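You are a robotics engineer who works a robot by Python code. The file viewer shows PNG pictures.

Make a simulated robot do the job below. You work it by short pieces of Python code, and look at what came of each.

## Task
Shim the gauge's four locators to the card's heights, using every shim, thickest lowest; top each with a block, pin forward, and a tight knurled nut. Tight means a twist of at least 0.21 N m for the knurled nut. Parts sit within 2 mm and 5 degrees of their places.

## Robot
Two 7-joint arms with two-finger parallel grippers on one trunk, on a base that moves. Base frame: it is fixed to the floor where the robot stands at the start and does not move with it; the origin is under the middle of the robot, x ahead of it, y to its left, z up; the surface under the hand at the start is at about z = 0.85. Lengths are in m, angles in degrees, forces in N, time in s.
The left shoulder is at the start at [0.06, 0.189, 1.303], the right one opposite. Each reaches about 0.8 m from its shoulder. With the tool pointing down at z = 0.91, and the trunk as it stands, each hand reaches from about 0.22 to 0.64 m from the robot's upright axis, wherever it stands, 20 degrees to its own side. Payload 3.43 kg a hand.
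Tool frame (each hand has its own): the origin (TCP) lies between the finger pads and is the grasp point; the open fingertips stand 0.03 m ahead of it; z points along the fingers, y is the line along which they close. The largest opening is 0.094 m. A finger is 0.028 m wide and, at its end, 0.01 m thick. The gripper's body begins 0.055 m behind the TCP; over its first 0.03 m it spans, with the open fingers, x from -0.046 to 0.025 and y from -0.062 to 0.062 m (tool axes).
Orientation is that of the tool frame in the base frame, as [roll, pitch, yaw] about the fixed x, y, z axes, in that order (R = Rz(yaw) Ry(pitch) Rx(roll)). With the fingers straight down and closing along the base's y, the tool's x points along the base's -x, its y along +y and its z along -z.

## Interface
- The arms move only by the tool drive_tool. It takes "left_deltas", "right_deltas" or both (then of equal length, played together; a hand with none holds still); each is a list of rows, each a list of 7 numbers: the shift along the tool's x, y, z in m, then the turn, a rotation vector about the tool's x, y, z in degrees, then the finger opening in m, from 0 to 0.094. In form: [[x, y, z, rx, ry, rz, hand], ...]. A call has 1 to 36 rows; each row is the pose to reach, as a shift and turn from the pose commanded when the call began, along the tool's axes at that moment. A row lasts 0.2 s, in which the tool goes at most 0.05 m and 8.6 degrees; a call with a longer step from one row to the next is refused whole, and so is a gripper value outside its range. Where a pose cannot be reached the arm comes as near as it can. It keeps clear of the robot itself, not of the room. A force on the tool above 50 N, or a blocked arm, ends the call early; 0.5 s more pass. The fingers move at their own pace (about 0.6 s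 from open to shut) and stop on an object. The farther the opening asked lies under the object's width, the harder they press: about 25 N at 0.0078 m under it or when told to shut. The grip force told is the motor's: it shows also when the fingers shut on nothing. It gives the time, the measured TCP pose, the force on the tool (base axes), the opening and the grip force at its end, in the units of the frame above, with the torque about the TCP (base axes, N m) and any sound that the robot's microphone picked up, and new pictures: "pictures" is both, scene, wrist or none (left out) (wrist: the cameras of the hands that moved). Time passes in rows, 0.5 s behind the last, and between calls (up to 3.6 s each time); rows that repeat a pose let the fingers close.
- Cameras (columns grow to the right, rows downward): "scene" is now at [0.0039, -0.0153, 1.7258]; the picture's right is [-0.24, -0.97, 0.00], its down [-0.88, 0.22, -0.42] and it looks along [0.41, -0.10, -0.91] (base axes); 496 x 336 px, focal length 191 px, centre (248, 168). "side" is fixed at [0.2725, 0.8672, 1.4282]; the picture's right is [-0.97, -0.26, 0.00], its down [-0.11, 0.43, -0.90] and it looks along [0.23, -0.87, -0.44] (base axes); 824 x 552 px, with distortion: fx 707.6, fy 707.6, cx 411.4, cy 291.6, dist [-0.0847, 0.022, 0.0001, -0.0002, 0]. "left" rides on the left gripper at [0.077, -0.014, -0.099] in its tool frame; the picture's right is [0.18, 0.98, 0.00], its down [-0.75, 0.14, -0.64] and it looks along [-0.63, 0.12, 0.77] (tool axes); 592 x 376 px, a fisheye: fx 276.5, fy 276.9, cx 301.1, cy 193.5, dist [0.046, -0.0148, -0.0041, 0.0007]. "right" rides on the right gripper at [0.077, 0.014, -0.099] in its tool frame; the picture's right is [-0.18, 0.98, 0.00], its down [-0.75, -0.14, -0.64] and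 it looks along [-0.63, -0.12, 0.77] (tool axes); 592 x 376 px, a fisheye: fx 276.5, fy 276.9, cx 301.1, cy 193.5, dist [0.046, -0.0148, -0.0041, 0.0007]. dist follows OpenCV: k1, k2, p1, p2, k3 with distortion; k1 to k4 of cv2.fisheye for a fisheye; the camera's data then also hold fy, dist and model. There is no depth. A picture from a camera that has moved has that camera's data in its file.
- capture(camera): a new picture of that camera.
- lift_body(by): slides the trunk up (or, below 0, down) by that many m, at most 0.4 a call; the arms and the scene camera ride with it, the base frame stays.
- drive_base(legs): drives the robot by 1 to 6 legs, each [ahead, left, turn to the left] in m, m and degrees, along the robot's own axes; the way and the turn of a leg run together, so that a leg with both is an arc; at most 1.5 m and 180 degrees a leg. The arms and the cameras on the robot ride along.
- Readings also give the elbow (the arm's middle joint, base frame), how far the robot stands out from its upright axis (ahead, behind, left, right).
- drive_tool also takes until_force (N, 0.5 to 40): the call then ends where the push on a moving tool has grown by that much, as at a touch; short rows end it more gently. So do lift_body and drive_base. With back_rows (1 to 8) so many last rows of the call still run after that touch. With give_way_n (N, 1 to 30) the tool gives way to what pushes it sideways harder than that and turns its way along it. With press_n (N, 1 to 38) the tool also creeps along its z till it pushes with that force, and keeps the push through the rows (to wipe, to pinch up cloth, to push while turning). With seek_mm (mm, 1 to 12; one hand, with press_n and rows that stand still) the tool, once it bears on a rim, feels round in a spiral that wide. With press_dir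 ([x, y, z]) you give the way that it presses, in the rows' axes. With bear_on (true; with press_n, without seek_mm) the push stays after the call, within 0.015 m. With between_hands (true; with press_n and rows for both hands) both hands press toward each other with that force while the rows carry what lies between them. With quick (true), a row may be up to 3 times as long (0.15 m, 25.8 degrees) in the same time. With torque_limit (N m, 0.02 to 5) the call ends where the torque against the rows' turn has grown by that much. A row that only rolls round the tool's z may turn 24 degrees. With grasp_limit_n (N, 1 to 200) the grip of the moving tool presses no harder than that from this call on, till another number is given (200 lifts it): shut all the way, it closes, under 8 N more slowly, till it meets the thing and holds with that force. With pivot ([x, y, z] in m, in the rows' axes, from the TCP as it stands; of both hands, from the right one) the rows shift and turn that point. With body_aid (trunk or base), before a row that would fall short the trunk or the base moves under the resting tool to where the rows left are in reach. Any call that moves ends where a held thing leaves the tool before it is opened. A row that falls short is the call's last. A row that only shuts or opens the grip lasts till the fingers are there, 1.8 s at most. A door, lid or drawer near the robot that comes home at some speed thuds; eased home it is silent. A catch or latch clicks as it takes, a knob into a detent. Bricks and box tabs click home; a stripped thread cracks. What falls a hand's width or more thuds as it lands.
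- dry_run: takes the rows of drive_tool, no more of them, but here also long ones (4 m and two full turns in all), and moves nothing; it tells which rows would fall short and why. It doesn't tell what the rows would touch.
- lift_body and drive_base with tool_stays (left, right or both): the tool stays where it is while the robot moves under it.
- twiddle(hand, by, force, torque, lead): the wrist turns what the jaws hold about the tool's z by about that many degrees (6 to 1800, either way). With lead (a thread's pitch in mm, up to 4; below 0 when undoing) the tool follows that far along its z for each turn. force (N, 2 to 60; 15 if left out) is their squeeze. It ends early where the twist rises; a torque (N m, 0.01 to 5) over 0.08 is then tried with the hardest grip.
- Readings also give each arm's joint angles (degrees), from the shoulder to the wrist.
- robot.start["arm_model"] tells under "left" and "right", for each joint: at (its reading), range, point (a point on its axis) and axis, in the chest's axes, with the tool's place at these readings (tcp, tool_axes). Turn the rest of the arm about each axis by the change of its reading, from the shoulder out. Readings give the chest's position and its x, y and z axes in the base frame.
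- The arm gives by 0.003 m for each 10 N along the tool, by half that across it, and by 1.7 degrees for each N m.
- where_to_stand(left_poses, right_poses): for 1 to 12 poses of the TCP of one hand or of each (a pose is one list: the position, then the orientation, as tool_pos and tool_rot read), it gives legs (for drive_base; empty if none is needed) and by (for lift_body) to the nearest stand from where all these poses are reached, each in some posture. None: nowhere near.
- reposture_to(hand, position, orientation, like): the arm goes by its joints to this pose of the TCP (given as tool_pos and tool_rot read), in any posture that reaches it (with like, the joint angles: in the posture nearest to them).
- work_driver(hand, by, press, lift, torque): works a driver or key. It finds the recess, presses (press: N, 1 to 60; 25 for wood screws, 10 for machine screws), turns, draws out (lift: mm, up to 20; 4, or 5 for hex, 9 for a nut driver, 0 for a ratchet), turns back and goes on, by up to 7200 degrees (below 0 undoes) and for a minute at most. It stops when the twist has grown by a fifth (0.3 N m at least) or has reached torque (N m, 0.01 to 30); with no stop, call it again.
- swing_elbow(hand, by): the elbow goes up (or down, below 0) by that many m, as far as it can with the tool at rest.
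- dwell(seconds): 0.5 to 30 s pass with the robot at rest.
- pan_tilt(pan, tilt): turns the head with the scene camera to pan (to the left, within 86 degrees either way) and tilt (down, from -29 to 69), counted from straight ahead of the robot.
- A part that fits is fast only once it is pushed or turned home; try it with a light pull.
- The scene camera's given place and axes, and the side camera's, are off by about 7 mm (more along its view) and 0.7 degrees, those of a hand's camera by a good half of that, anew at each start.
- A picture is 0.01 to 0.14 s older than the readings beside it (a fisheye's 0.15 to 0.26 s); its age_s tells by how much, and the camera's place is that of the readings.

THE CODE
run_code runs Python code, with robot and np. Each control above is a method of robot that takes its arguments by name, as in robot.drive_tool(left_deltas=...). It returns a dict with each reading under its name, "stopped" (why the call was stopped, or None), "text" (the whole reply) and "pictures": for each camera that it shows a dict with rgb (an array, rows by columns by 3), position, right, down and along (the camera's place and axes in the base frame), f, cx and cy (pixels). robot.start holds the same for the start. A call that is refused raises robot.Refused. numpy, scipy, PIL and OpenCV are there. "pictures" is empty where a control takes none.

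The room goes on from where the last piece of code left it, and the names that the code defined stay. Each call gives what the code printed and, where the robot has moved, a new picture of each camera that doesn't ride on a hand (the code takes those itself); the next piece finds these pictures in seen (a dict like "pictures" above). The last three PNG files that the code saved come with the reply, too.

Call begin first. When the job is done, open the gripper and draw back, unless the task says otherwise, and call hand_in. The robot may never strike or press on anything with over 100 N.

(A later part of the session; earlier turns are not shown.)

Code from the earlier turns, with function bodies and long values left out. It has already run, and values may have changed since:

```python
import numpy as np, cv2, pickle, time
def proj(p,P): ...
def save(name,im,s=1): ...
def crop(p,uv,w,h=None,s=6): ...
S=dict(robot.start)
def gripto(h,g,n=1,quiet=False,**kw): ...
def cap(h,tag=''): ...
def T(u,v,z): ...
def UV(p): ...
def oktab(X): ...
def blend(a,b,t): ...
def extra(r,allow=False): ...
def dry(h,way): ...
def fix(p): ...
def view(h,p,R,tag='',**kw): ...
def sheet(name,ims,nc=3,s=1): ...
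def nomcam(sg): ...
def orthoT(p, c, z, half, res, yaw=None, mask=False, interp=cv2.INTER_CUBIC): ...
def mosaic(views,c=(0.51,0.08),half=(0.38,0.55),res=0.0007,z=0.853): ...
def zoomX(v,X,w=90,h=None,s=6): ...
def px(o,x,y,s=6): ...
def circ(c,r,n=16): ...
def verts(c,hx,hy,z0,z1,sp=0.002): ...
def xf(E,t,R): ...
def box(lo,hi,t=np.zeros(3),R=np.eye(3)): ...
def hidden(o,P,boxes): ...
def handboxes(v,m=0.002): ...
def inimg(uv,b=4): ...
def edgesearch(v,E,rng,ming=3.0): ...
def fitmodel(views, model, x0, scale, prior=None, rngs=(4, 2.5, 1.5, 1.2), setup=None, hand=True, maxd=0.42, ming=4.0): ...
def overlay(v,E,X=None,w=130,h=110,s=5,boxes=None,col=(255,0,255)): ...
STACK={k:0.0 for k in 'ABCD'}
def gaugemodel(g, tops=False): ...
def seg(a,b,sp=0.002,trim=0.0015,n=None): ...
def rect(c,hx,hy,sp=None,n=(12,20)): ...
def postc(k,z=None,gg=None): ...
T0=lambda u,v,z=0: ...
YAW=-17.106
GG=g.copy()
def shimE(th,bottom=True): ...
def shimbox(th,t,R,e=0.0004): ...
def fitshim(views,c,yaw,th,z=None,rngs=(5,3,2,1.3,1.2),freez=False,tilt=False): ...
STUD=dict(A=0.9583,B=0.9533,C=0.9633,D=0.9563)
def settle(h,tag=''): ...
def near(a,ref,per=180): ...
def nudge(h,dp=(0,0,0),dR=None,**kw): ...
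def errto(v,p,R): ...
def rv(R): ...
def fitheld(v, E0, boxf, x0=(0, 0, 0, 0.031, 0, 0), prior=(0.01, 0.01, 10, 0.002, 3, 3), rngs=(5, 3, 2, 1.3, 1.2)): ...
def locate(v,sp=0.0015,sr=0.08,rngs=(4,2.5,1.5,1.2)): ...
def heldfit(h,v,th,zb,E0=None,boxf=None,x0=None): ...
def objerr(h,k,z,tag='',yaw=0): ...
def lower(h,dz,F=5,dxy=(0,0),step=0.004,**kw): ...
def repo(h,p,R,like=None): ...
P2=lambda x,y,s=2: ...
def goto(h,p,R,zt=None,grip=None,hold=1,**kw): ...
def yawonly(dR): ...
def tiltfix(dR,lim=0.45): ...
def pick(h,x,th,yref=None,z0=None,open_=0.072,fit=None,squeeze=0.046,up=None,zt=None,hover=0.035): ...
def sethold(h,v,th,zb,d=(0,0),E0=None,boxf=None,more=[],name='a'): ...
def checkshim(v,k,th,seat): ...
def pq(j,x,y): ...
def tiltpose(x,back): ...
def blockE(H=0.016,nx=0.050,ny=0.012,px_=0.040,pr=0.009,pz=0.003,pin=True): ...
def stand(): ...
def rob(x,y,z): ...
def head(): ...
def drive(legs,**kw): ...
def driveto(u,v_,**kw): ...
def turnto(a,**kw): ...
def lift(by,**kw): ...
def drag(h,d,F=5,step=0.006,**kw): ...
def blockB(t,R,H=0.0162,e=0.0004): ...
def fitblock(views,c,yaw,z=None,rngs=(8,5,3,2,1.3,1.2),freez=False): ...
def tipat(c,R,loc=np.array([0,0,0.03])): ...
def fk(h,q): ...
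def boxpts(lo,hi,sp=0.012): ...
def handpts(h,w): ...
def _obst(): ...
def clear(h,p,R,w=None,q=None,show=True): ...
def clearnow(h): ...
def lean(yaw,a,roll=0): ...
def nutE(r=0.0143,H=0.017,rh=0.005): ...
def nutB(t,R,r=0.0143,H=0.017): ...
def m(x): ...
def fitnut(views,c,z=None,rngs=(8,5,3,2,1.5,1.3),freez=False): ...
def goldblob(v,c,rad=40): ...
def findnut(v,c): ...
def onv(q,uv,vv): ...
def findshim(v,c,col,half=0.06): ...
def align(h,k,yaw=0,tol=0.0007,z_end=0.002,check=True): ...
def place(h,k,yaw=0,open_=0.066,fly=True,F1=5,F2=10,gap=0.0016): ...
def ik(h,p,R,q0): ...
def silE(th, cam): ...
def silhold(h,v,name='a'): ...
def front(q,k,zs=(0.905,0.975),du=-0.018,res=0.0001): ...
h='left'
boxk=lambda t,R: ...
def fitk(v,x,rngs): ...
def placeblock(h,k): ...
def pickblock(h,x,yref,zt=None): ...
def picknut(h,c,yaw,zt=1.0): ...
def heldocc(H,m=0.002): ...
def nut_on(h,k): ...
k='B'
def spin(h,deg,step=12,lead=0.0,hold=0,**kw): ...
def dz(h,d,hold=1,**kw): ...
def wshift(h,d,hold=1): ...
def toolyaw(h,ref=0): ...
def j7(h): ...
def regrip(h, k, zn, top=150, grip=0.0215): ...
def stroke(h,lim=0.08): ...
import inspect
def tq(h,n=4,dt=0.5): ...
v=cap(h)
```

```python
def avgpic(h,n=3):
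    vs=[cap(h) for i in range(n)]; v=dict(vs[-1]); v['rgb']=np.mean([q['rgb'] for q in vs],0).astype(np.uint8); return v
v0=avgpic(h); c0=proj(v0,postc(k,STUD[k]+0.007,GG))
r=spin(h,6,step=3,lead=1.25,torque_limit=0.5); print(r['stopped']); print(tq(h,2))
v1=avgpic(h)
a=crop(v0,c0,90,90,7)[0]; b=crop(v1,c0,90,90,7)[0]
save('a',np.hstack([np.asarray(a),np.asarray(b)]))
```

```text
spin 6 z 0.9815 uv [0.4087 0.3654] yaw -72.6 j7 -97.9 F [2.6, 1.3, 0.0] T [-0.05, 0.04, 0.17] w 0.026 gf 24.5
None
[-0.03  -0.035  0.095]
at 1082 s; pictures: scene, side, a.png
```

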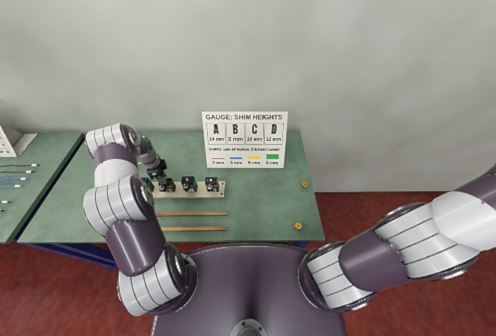

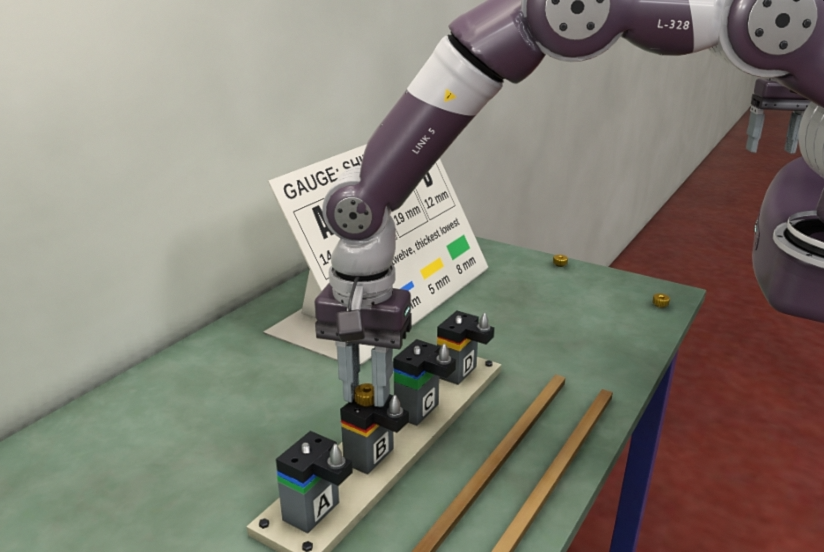

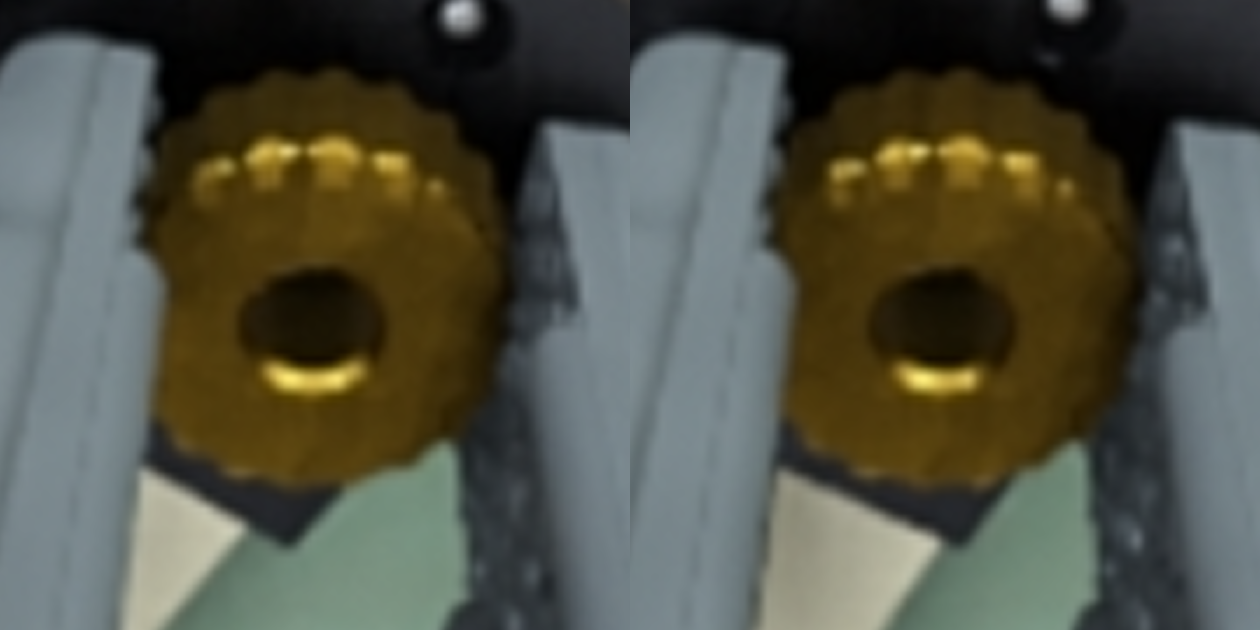

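```python
b0=tq(h,3); print(b0)
v0=avgpic(h)
r=spin(h,60,step=2,lead=1.25,torque_limit=0.2); print(r['stopped']); print(r['text'][:700]); print(tq(h,2))
v1=avgpic(h)
a=crop(v0,c0,90,90,7)[0]; b=crop(v1,c0,90,90,7)[0]
save('a',np.hstack([np.asarray(a),np.asarray(b)]))
```

```text
[ 0.007 -0.043  0.097]
   >> stopped in row 4 (left hand): the torque grew by the amount asked; the commanded pose is now the measured one
  spin 60 z 0.9814 uv [0.4088 0.3653] yaw -78.5 j7 -103.2 F [-0.1, 1.2, -1.0] T [-0.03, -0.14, -0.04] w 0.0259 gf 24.8
stopped in row 4 (left hand): the torque grew by the amount asked; the commanded pose is now the measured one
time_s: 1085.5
left_tool_pos: [0.4982, 0.2289, 0.9814]
left_tool_rot: [-179.8, -0.2, 84.4]
left_ft_force: [-0.1, 1.2, -1.0]
left_torque: [-0.03, -0.14, -0.04]
left_gripper_width: 0.0259
left_grasp_force: 24.8
left_joint angles: [25.0, 50.1, 26.1, 66.1, -0.4, 37.9, -103.2]
left_elbow: [0.306, 0.1986, 1.378]
right_tool_pos: [-0.0571, -0.5888, 1.1007]
right_tool_rot: [179.8, 0.1, 103.1]
right_ft_force: [0.3, 0.0, -0.6]
right_torque: [0.01, -0.01, 0.02]
right_gripper_width: 0.0658
right_grasp_force: 0.1
right_joint angles: [69.5, 32.4, 4.9, 109.2, 0.5, 33.3, -9.9]
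right_elbow: [-0.0702, -0.4107, 1.5127]
left joints allow a turn about the tool's z of: [60.0, -270.0]
trunk travel left (down, up): 
[-0.01  -0.075  0.   ]
at 1086 s; pictures: scene, side, a.png
```

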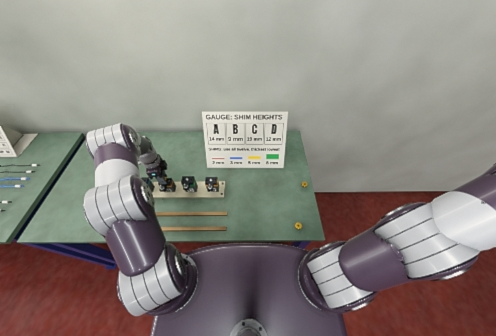

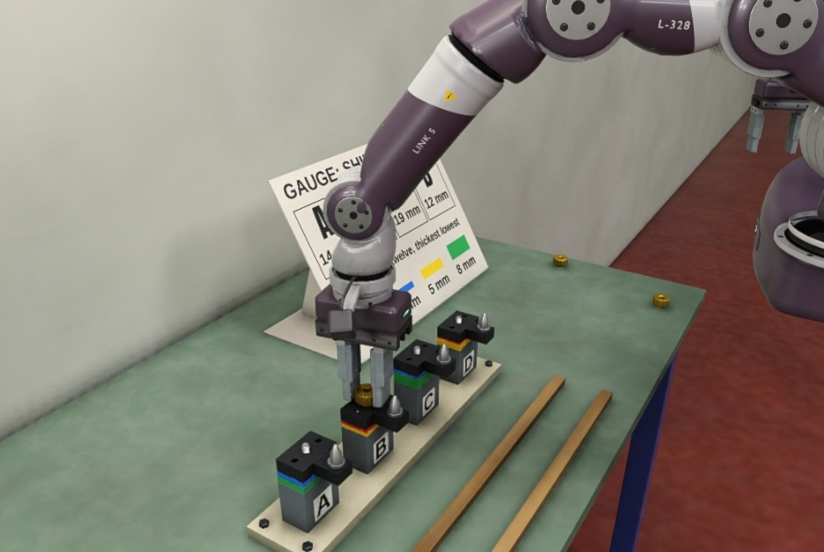

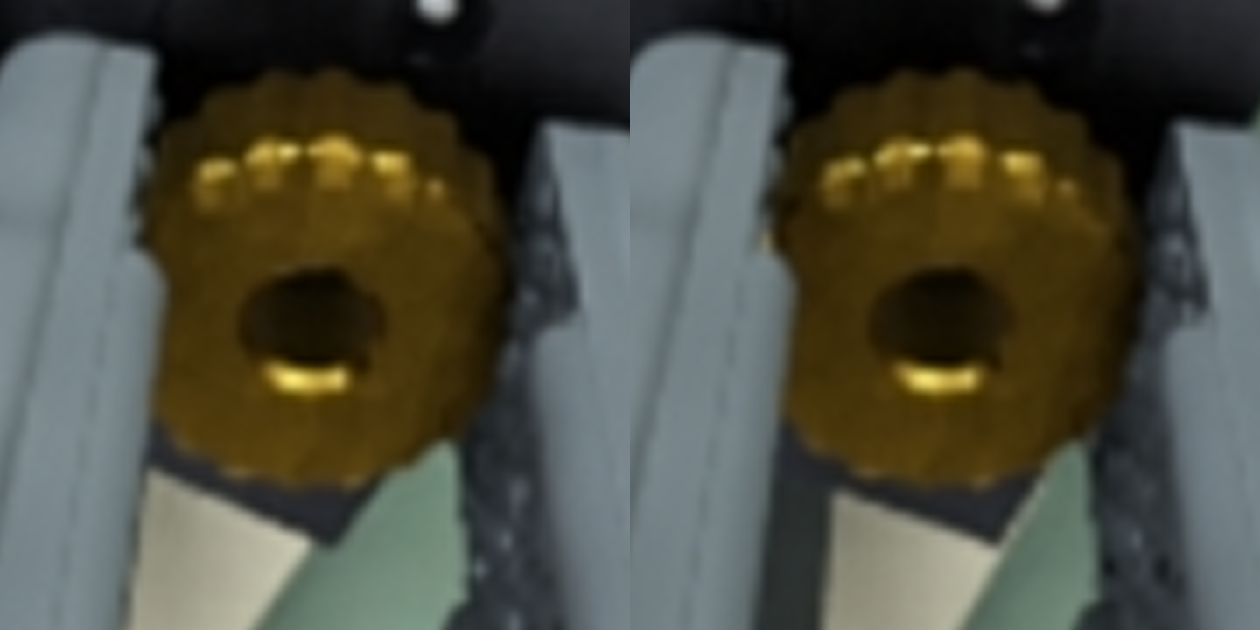

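```python
b0=tq(h,3); print(b0)
v0=avgpic(h)
r=spin(h,54,step=1.5,lead=1.25,torque_limit=0.35); print(r['stopped']); print(tq(h,2))
v1=avgpic(h)
a=crop(v0,c0,90,90,7)[0]; b=crop(v1,c0,90,90,7)[0]
save('a',np.hstack([np.asarray(a),np.asarray(b)]))
```

```text
[ 0.007 -0.077 -0.01 ]
   >> stopped in row 25 (left hand): the torque grew by the amount asked; the commanded pose is now the measured one
  spin 54 z 0.9814 uv [0.4089 0.3651] yaw -113.2 j7 -138.1 F [-0.6, 0.3, -0.1] T [0.02, -0.01, -0.06] w 0.0259 gf 24.7
stopped in row 25 (left hand): the torque grew by the amount asked; the commanded pose is now the measured one
[-0.005 -0.02  -0.045]
at 1095 s; pictures: scene, side, a.png
```

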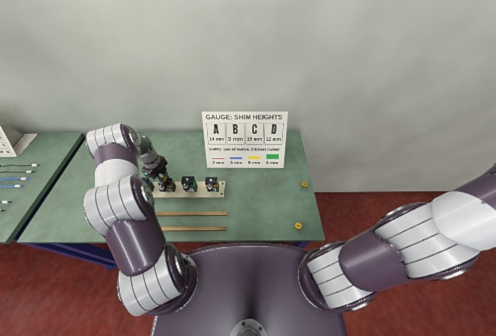

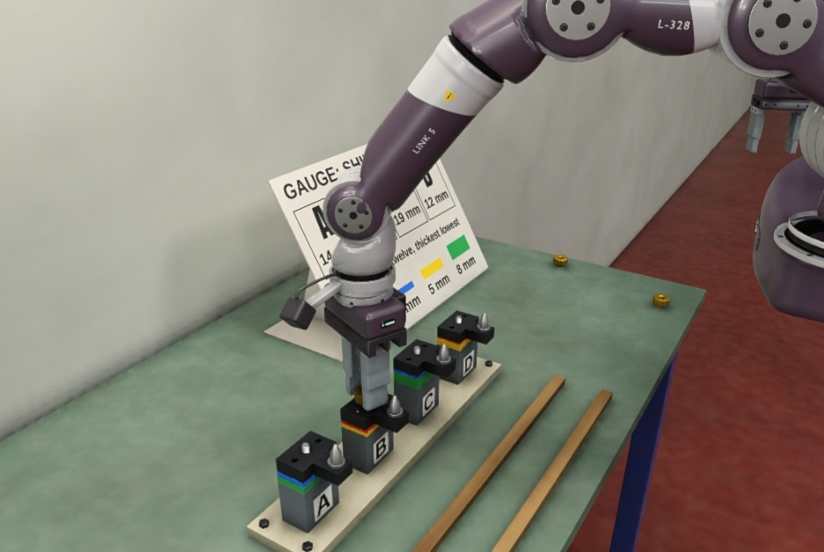

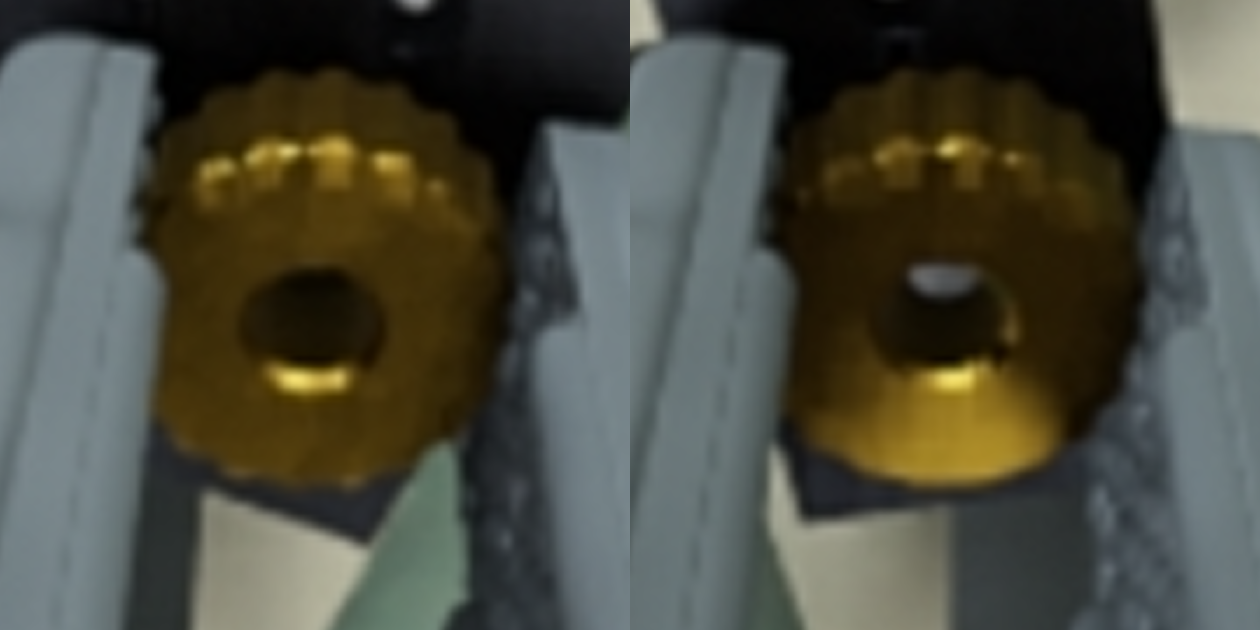

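```python
b0=tq(h,3); print(b0)
r=spin(h,12,step=0.5,lead=1.25,torque_limit=0.34); print(r['stopped']); print(tq(h,2))
v2=avgpic(h)
a=crop(v1,c0,90,90,7)[0]; b=crop(v2,c0,90,90,7)[0]
save('a',np.hstack([np.asarray(a),np.asarray(b)]))
```

```text
[-0.033 -0.003  0.003]
   >> stopped in row 4 (left hand): the torque grew by the amount asked; the commanded pose is now the measured one
  spin 12 z 0.9814 uv [0.4088 0.365 ] yaw -113.8 j7 -138.6 F [0.3, 1.8, -0.1] T [-0.05, -0.05, -0.02] w 0.0259 gf 24.7
stopped in row 4 (left hand): the torque grew by the amount asked; the commanded pose is now the measured one
[ 0.01  -0.015 -0.015]
at 1099 s; pictures: scene, side, a.png
```

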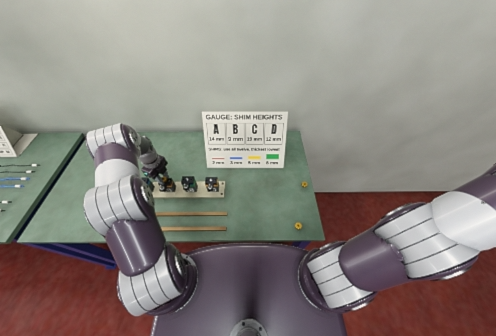

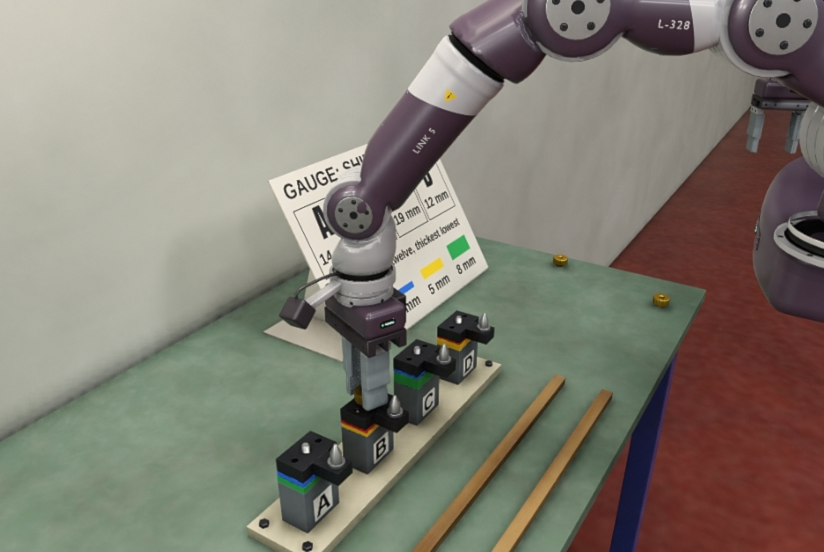

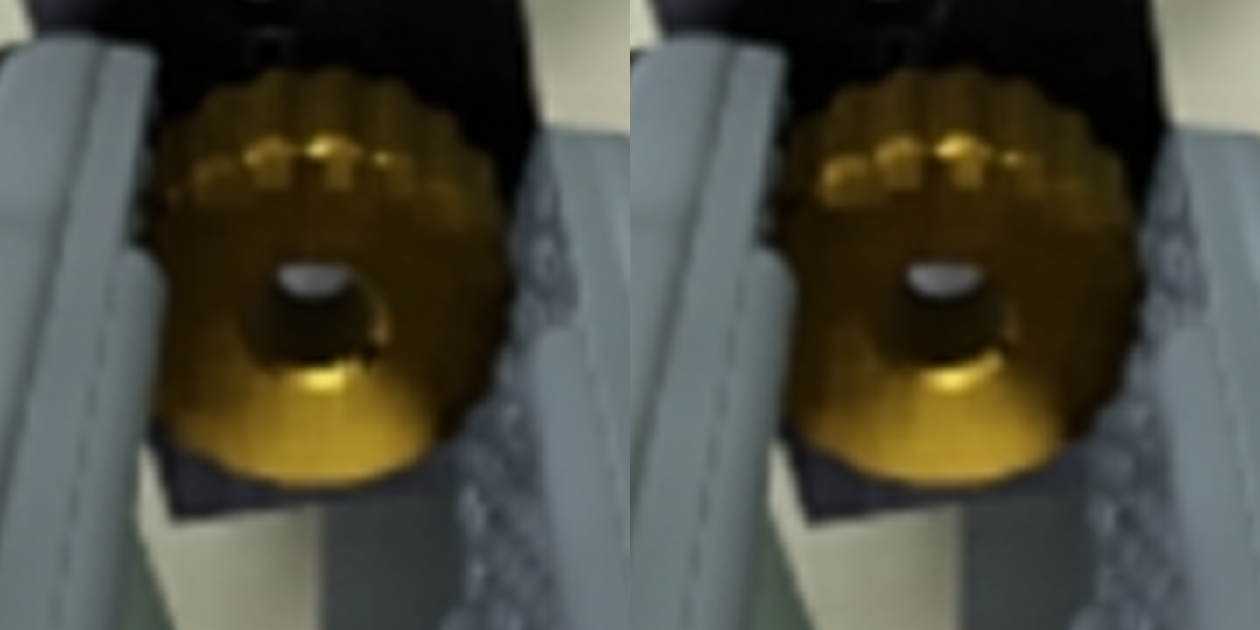

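```python
gripto(h,0.033,n=2)
r=dz(h,0.03,until_force=4); print(r['stopped'])
r=dz(h,0.04,until_force=4); print(r['stopped'],S[h+'_tool_pos'])
spin(h,toolyaw(h),step=15)
v=settle(h); locate(v); x,i=fitnut([v],postc('B',0,GG),z=0.9203+STACK['B'],rngs=(4,3,2,1.5,1.3)); print(UV([x[0],x[1],0]),UV(postc('B',0,GG)),i['med'])
save('b',overlay(v,i['E'],None,160,140,5))
xh,ih=picknut(h,T(0.2125,-0.256,0),YAW-30,zt=1.05)
```

```text
l pos [0.499  0.226  0.9806] rot [-179.6, -0.1, 49.1] F [0.1, 0.2, -0.6] T [0.02, 0.0, 0.01] w 0.0332 gf 0.0 
None
None [0.4991, 0.2273, 1.052]
  spin -113.79400000000001 z 1.0517 uv [0.4107 0.3646] yaw 0.5 j7 -24.3 F [0.7, -0.4, -0.1] T [-0.05, -0.04, -0.01] w 0.0332 gf 0.0
[0.409  0.3646 0.    ] [0.4093 0.3641 0.    ] 0.3284899856842694
  seen [ 0.2177 -0.2541] 68 0.37
  in tool [ 0.   0.2 52.8] 0.33
  in tool [-1.   0.4 42.1] 0.41
  in tool [ 0.8  0.6 36.4] 0.45
l pos [ 0.1327 -0.308   0.887 ] rot [180.0, 0.1, 132.7] F [0.2, 0.8, 0.1] T [-0.01, 0.02, 0.0] w 0.0269 gf 25.3 
  held [ 0.89  0.34 36.26] zb 36.4 52 0.43 w 0.0269 [-60.1, 59.6, 26.7, 60.3, 0.1, 33.2, 29.7]
at 1121 s; pictures: scene, side, b.png, p0.png, a.png
```

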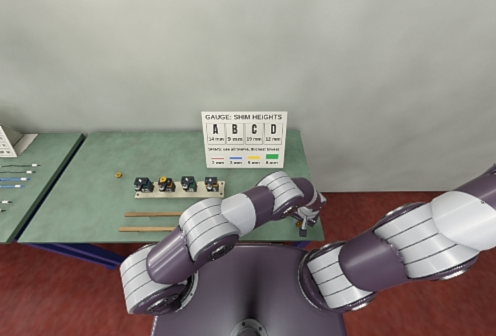

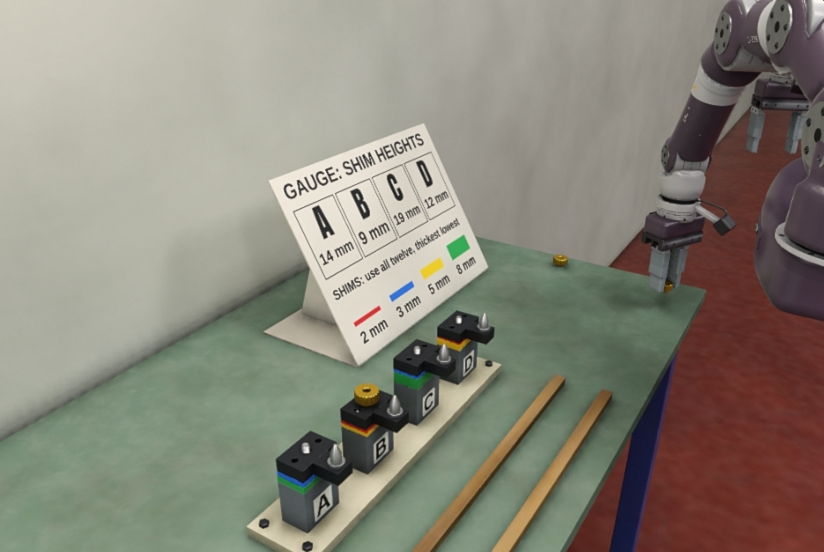

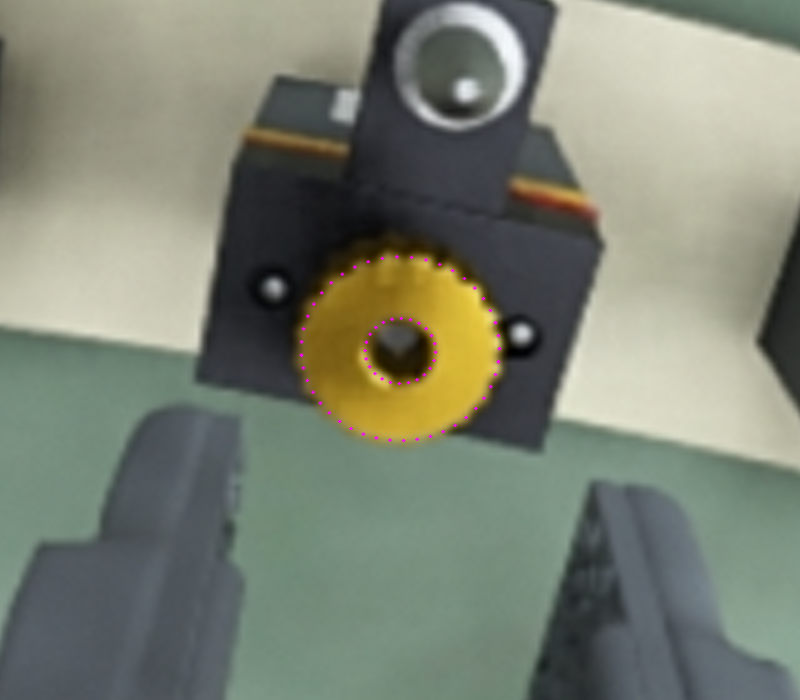

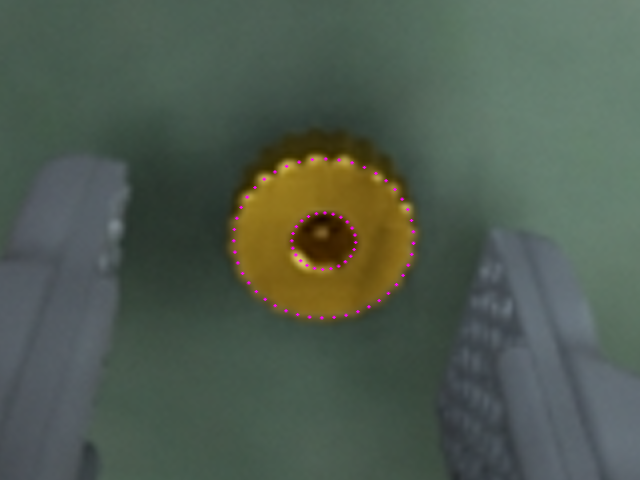

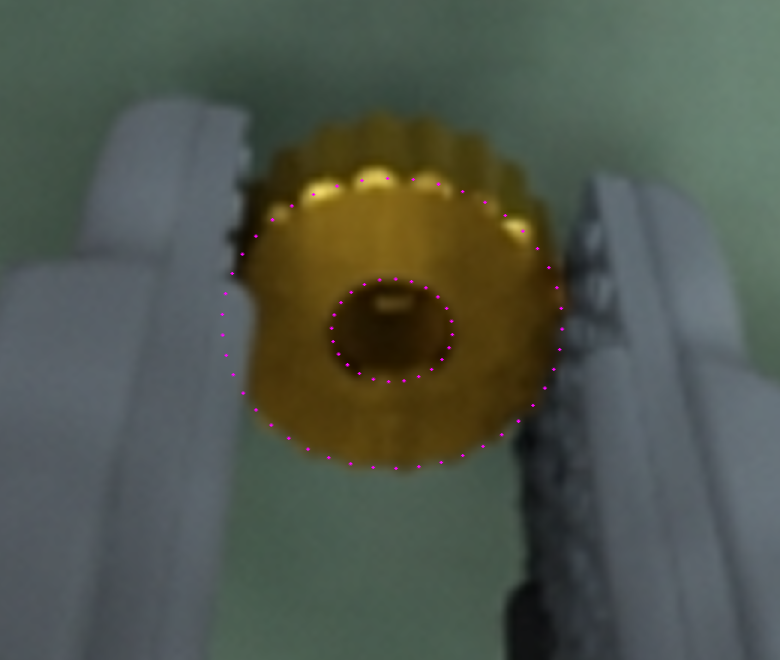

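```python
k='C'
v,de=nut_on(h,k)
```

```text
loc [ 0.3   0.   -0.47] [-0.09 -0.03 -0.01] 227 0.13 | obj err uvz [-0.93  0.36 -1.12] rot [-0.03  0.03  0.35]
  loc [-0.42  0.39  0.43] [-0.03 -0.02 -0.02] 230 0.16 | obj err uvz [0.79 0.12 0.24] rot [-0.06 -0.   -0.16]
  loc [0.27 0.21 0.48] [-0.06 -0.03 -0.04] 225 0.16 | obj err uvz [-0.35 -0.13 -0.43] rot [-0.06 -0.01 -0.16]
   >> stopped in row 8 (left hand): the force on the tool changed by as much as was asked; the commanded pose now lies on the row's line, as far along as the tool got
l pos [0.466  0.1221 0.997 ] rot [179.9, -0.1, 163.1] F [0.7, 1.8, 0.4] T [0.01, -0.07, -0.02] w 0.0269 gf 24.7 STOP: stopped in row 8 (left hand): the force on the tool changed by as much as was asked; the commanded pose now lies on the row's line, as far along as the tool got
  loc [-0.   -0.19 -0.26] [-0.07 -0.04 -0.06] 233 0.14 | obj err uvz [ 0.77 -0.45  2.9 ] rot [-0.04 -0.01 -0.16]
  nut bottom below stud top by 2.9 F [0.73, 1.91, -0.24] [12.0, 40.6, 30.8, 75.9, -0.2, 32.6, -11.9]
at 1134 s; pictures: scene, side, a.png
```

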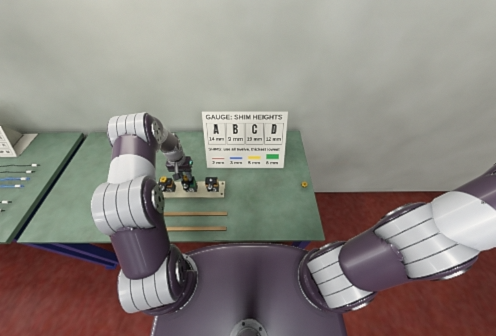

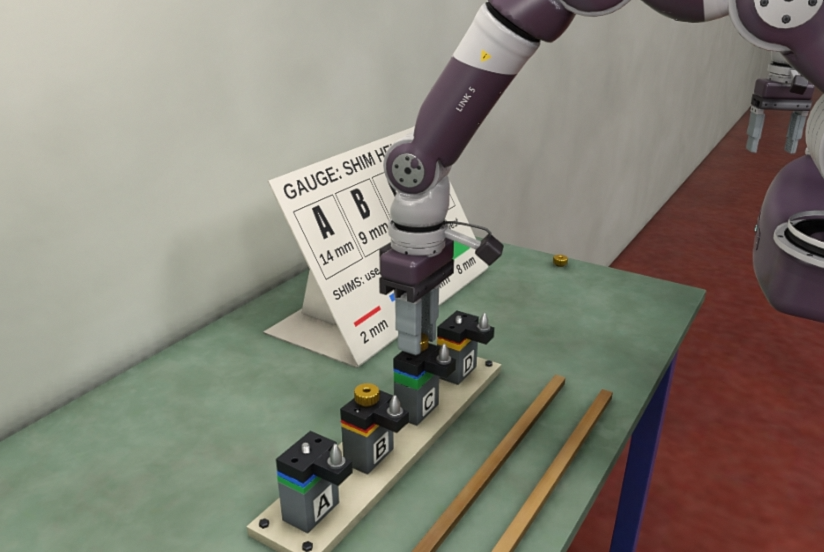

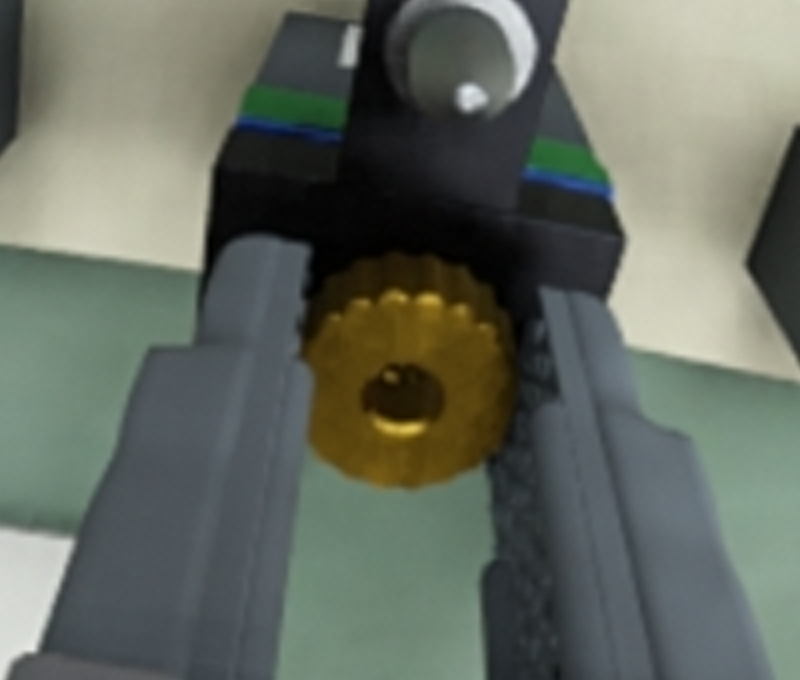

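```python
spin(h,0.01,hold=3,press_n=4)
r=spin(h,150,step=8,press_n=4,torque_limit=0.15,pivot=[0.0008,0,0]); tot=150
z0=S[h+'_tool_pos'][2]
r=dz(h,0.003,hold=3,until_force=4); print('pull',r['stopped'],S[h+'_tool_pos'][2]-z0,S[h+'_ft_force'],S[h+'_mean force'])
v=cap(h); save('a',crop(v,proj(v,postc(k,STUD[k],GG)),200,170,4)[0])
```

```text
spin 0.01 z 0.997 uv [0.4095 0.2538] yaw 0.2 j7 -11.9 F [-0.4, 2.5, 4.1] T [0.0, -0.01, 0.03] w 0.0269 gf 24.6
  spin 150 z 0.9959 uv [0.41   0.2537] yaw -150.0 j7 -162.3 F [2.7, 1.0, 2.9] T [0.08, -0.06, 0.0] w 0.0269 gf 25.1
   >> stopped in row 3 (left hand): the force on the tool changed by as much as was asked; the commanded pose now lies on the row's line, as far along as the tool got
pull stopped in row 3 (left hand): the force on the tool changed by as much as was asked; the commanded pose now lies on the row's line, as far along as the tool got 0.0 [2.3, 0.6, -0.4] [4.78, -0.32, -3.5]
at 1140 s; pictures: scene, side, a.png
```

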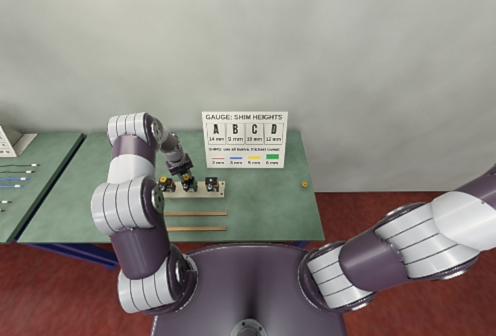

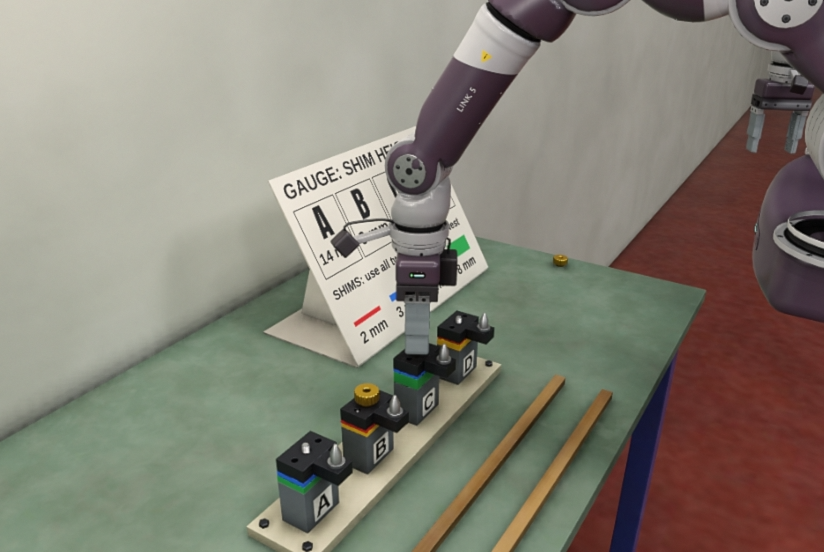

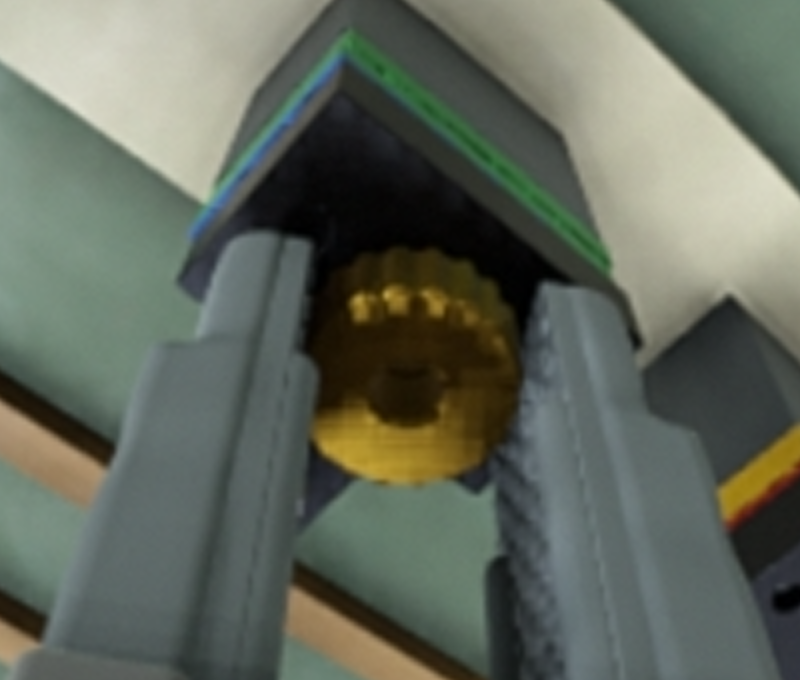

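```python
def rundown(h,k,tot,nmax=6):
    for it in range(nmax):
        zn=max(STUD[k]-0.00325-1.25e-3*tot/360,0.9203+STACK[k])
        regrip(h,k,zn); a=j7(h)
        r,n=stroke(h); tot+=a-j7(h); print('total',round(tot),r['stopped'])
        if r['stopped']: break
    return tot,r
tot,r=rundown(h,k,tot,5)
```

```text
spin -149.994 z 0.9958 uv [0.4076 0.2523] yaw 0.2 j7 -12.2 F [0.0, 0.4, 0.8] T [0.02, 0.0, 0.03] w 0.033 gf 0.1
  nut off [-0.2  0.3] tool err [ 0.79  0.49 -0.  ]
  spin -150 z 0.9956 uv [0.4096 0.2534] yaw 150.2 j7 138.2 F [0.1, 0.8, -0.6] T [-0.02, -0.02, -0.03] w 0.033 gf 0.1
  spin 303.2 z 0.9946 uv [0.4103 0.2543] yaw -153.6 j7 -165.7 F [-0.4, 2.4, 2.8] T [-0.01, -0.02, 0.02] w 0.0261 gf 15.3
total 454 None
  spin -153.594 z 0.9941 uv [0.4094 0.2532] yaw 0.6 j7 -11.2 F [-0.4, -0.4, -0.5] T [0.02, 0.0, 0.03] w 0.0334 gf 0.1
  nut off [0.11 0.4 ] tool err [0.23 0.74 1.38]
  spin -150 z 0.9952 uv [0.4097 0.254 ] yaw 150.6 j7 138.2 F [0.1, 0.1, 0.0] T [0.04, -0.01, -0.04] w 0.0334 gf 0.1
  spin 303.2 z 0.9942 uv [0.4102 0.254 ] yaw -152.9 j7 -165.4 F [-0.2, -0.1, 1.9] T [0.0, -0.05, -0.01] w 0.0272 gf 15.1
total 758 None
  spin -152.994 z 0.9945 uv [0.4088 0.2535] yaw 0.2 j7 -11.8 F [-0.3, 0.5, 0.4] T [0.01, 0.0, -0.03] w 0.0332 gf 0.0
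  nut off [0.02 0.38] tool err [ 0.1  -0.37  0.85]
  spin -150 z 0.9936 uv [0.4104 0.2548] yaw 150.1 j7 138.4 F [-0.8, 0.7, 1.2] T [0.0, 0.01, 0.02] w 0.0332 gf 0.1
  spin 302.7 z 0.9915 uv [0.4093 0.2542] yaw -152.8 j7 -165.3 F [-3.3, 0.3, 1.5] T [0.04, 0.14, 0.02] w 0.0262 gf 14.3
total 1060 None
  spin -152.894 z 0.9909 uv [0.4099 0.254 ] yaw 0.4 j7 -12.1 F [-0.1, -0.1, 0.5] T [-0.03, 0.0, 0.0] w 0.0332 gf 0.0
  nut off [0.13 0.5 ] tool err [-1.49 -0.21  2.89]
  spin -150 z 0.9933 uv [0.4108 0.2535] yaw 150.5 j7 138.6 F [0.3, -0.6, -0.3] T [-0.02, 0.02, -0.04] w 0.0332 gf 0.1
  spin 303.5 z 0.9904 uv [0.4079 0.2519] yaw -153.3 j7 -165.3 F [-4.2, 1.7, 2.3] T [0.06, 0.13, 0.04] w 0.0263 gf 14.7
total 1364 None
  spin -152.994 z 0.9903 uv [0.4106 0.2534] yaw -0.1 j7 -12.2 F [-0.6, 0.5, 0.4] T [-0.01, -0.01, 0.0] w 0.0333 gf 0.0
  nut off [-0.1   0.19] tool err [-1.06 -0.05  1.52]
  spin -150 z 0.9906 uv [0.4092 0.2539] yaw 149.9 j7 137.7 F [-1.0, -1.1, -0.7] T [-0.03, -0.01, 0.03] w 0.0333 gf 0.1
   >> stopped in row 10 (left hand): the torque grew by the amount asked; the commanded pose is now the measured one
  spin 302.8 z 0.9902 uv [0.409  0.2527] yaw 72.2 j7 60.5 F [-0.6, 0.1, -0.4] T [0.0, 0.0, -0.07] w 0.0263 gf 14.4
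total 1442 stopped in row 10 (left hand): the torque grew by the amount asked; the commanded pose is now the measured one
at 1209 s; pictures: scene, side, a.png
```

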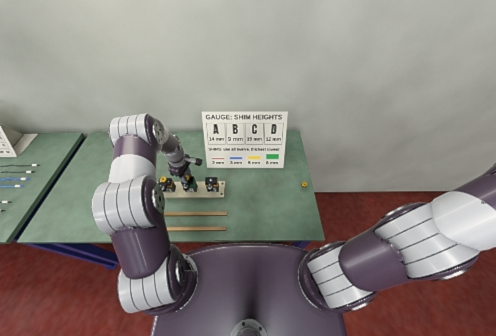

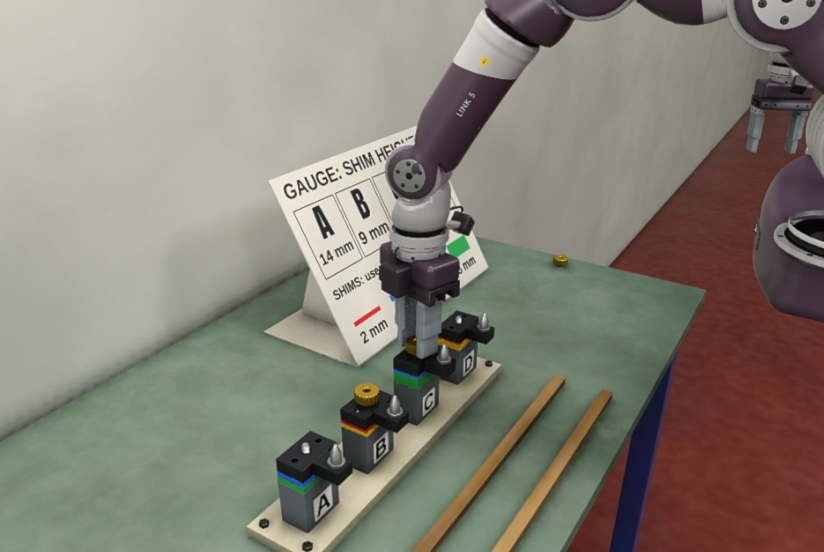

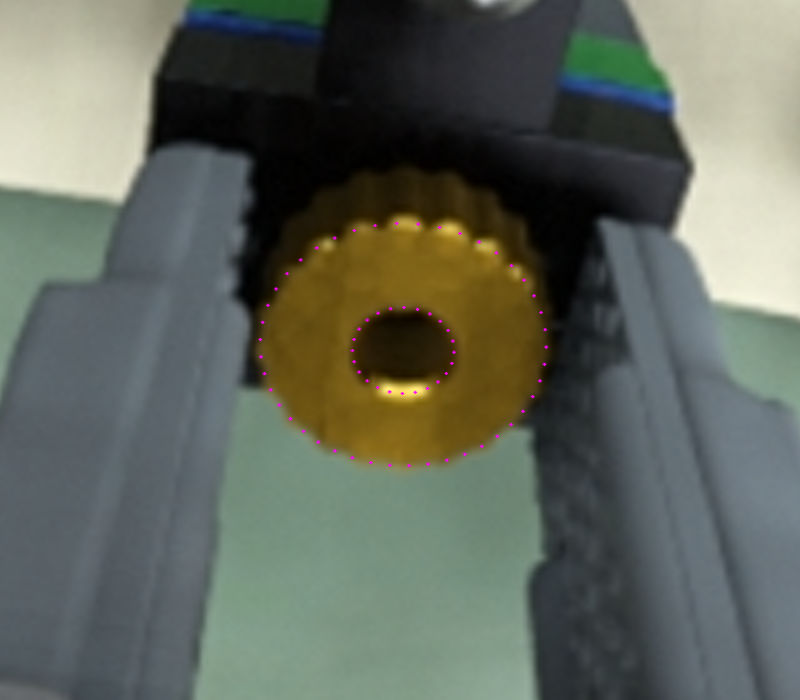

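```python
def tighten(h,k,target=0.35):
    gripto(h,0.017,n=2,quiet=True); a=j7(h)
    for it in range(4):
        b=tq(h,3)[2]; n=min(72,j7(h)+167)
        if n<5: print('no roll left'); return False
        r=spin(h,n,step=2,lead=1.25,torque_limit=round(float(target-b),3)); print('   base',b,'turned',round(a-j7(h),1))
        if r['stopped']: break
    else: return False
    v1=avgpic(h)
    b=tq(h,3)[2]; a=j7(h); n=min(16,j7(h)+168)
    r=spin(h,n,step=0.5,lead=1.25,torque_limit=round(float(target-0.01-b),3)); print('   check: base',b,'turned',round(a-j7(h),1))
    v2=avgpic(h); c0=proj(v1,postc(k,STUD[k]+0.007,GG))
    save('a',np.hstack([np.asarray(crop(q,c0,90,90,7)[0]) for q in (v1,v2)]))
    return bool(r['stopped'])
print(tighten(h,k))
```

```text
spin 72 z 0.9912 uv [0.4084 0.253 ] yaw 0.7 j7 -11.2 F [-0.8, -0.7, 0.1] T [-0.03, 0.02, 0.23] w 0.0261 gf 24.9
   base 0.003 turned 71.7
   >> stopped in row 10 (left hand): the torque grew by the amount asked; the commanded pose is now the measured one
  spin 72 z 0.9911 uv [0.4089 0.2531] yaw -16.3 j7 -27.8 F [0.7, 2.2, -0.3] T [0.03, 0.05, -0.14] w 0.0261 gf 25.1
   base 0.12 turned 88.3
  spin 16 z 0.9911 uv [0.4087 0.2532] yaw -31.3 j7 -43.0 F [3.4, 0.7, 0.4] T [-0.01, -0.02, 0.37] w 0.0262 gf 24.8
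   check: base -0.067 turned 15.3
False
at 1236 s; pictures: scene, side, a.png
```

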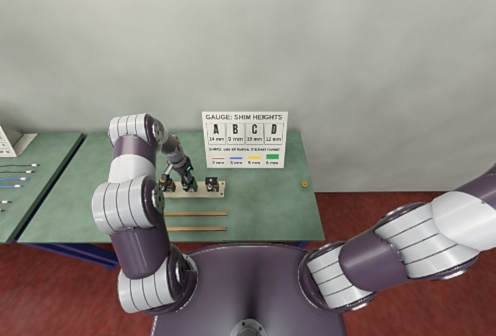

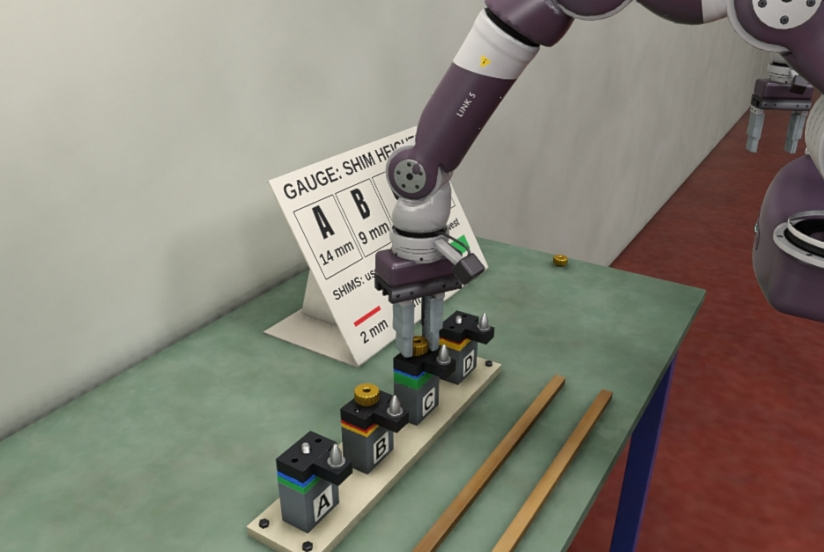

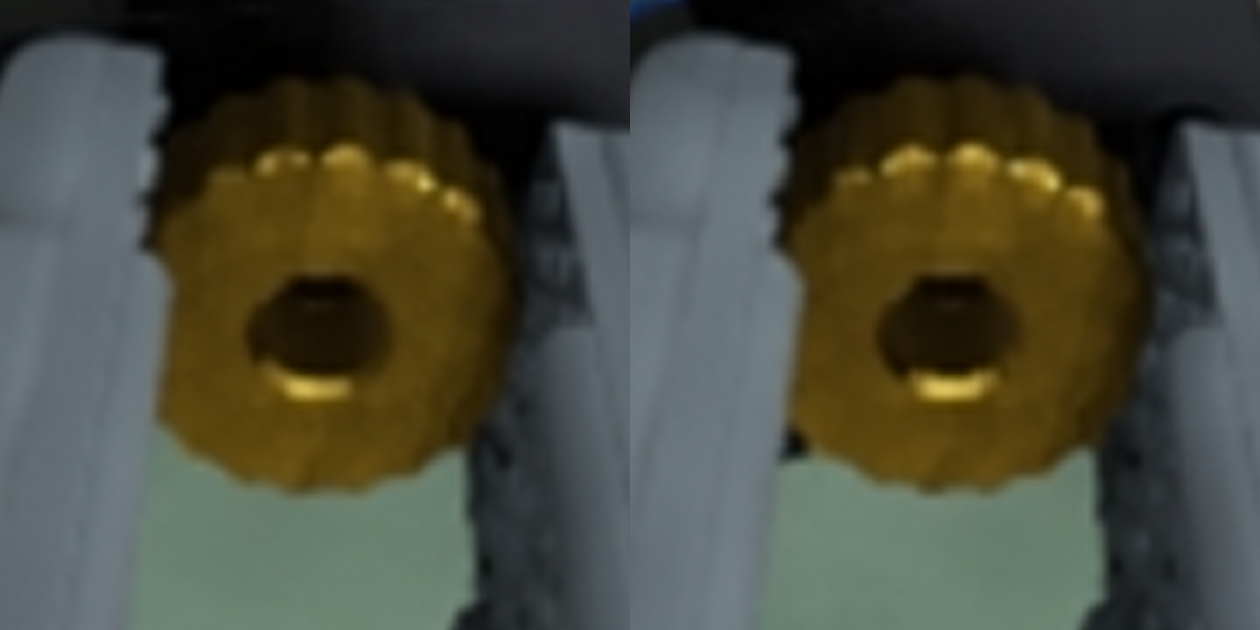

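```python
b=tq(h,3)[2]; a=j7(h)
r=spin(h,10,step=0.5,lead=1.25,torque_limit=round(float(0.34-b),3)); print('   check: base',b,'turned',round(a-j7(h),1))
def leave(h,k):
    gripto(h,0.033,n=2)
    r=dz(h,0.03,until_force=4); assert not r['stopped']
    r=dz(h,0.04,until_force=4); assert not r['stopped']
    spin(h,toolyaw(h),step=15)
    v=settle(h); locate(v); x,i=fitnut([v],postc(k,0,GG),z=0.9203+STACK[k],rngs=(4,3,2,1.5,1.3)); print(UV([x[0],x[1],0]),UV(postc(k,0,GG)),i['med'])
    save('b',overlay(v,i['E'],None,160,140,5))
leave(h,k)
dz(h,0.04)
print(S['right_joint angles']); spin('right',10,step=10); print(S['right_joint angles'],S["right joints allow a turn about the tool's z of"]); spin('right',-10,step=10)
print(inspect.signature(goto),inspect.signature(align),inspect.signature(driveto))
```

```text
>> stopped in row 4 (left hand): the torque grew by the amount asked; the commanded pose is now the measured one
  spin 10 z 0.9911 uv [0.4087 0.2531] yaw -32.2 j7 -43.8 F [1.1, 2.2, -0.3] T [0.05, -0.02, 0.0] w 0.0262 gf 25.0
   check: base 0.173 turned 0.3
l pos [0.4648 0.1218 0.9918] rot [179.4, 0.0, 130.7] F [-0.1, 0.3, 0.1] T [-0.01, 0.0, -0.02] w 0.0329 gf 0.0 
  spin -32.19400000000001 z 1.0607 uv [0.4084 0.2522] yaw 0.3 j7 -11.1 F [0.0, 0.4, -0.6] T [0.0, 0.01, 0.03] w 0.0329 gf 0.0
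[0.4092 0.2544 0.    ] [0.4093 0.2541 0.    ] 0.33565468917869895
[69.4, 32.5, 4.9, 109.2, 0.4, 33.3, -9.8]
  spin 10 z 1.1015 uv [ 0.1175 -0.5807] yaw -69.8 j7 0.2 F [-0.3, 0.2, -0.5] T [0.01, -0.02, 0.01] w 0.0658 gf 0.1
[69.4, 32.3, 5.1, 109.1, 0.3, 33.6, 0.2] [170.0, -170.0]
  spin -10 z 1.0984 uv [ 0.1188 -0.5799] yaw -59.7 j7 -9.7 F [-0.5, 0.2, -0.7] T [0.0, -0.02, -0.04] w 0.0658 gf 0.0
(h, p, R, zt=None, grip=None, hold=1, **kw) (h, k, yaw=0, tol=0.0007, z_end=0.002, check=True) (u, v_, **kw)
at 1247 s; pictures: scene, side, b.png
```

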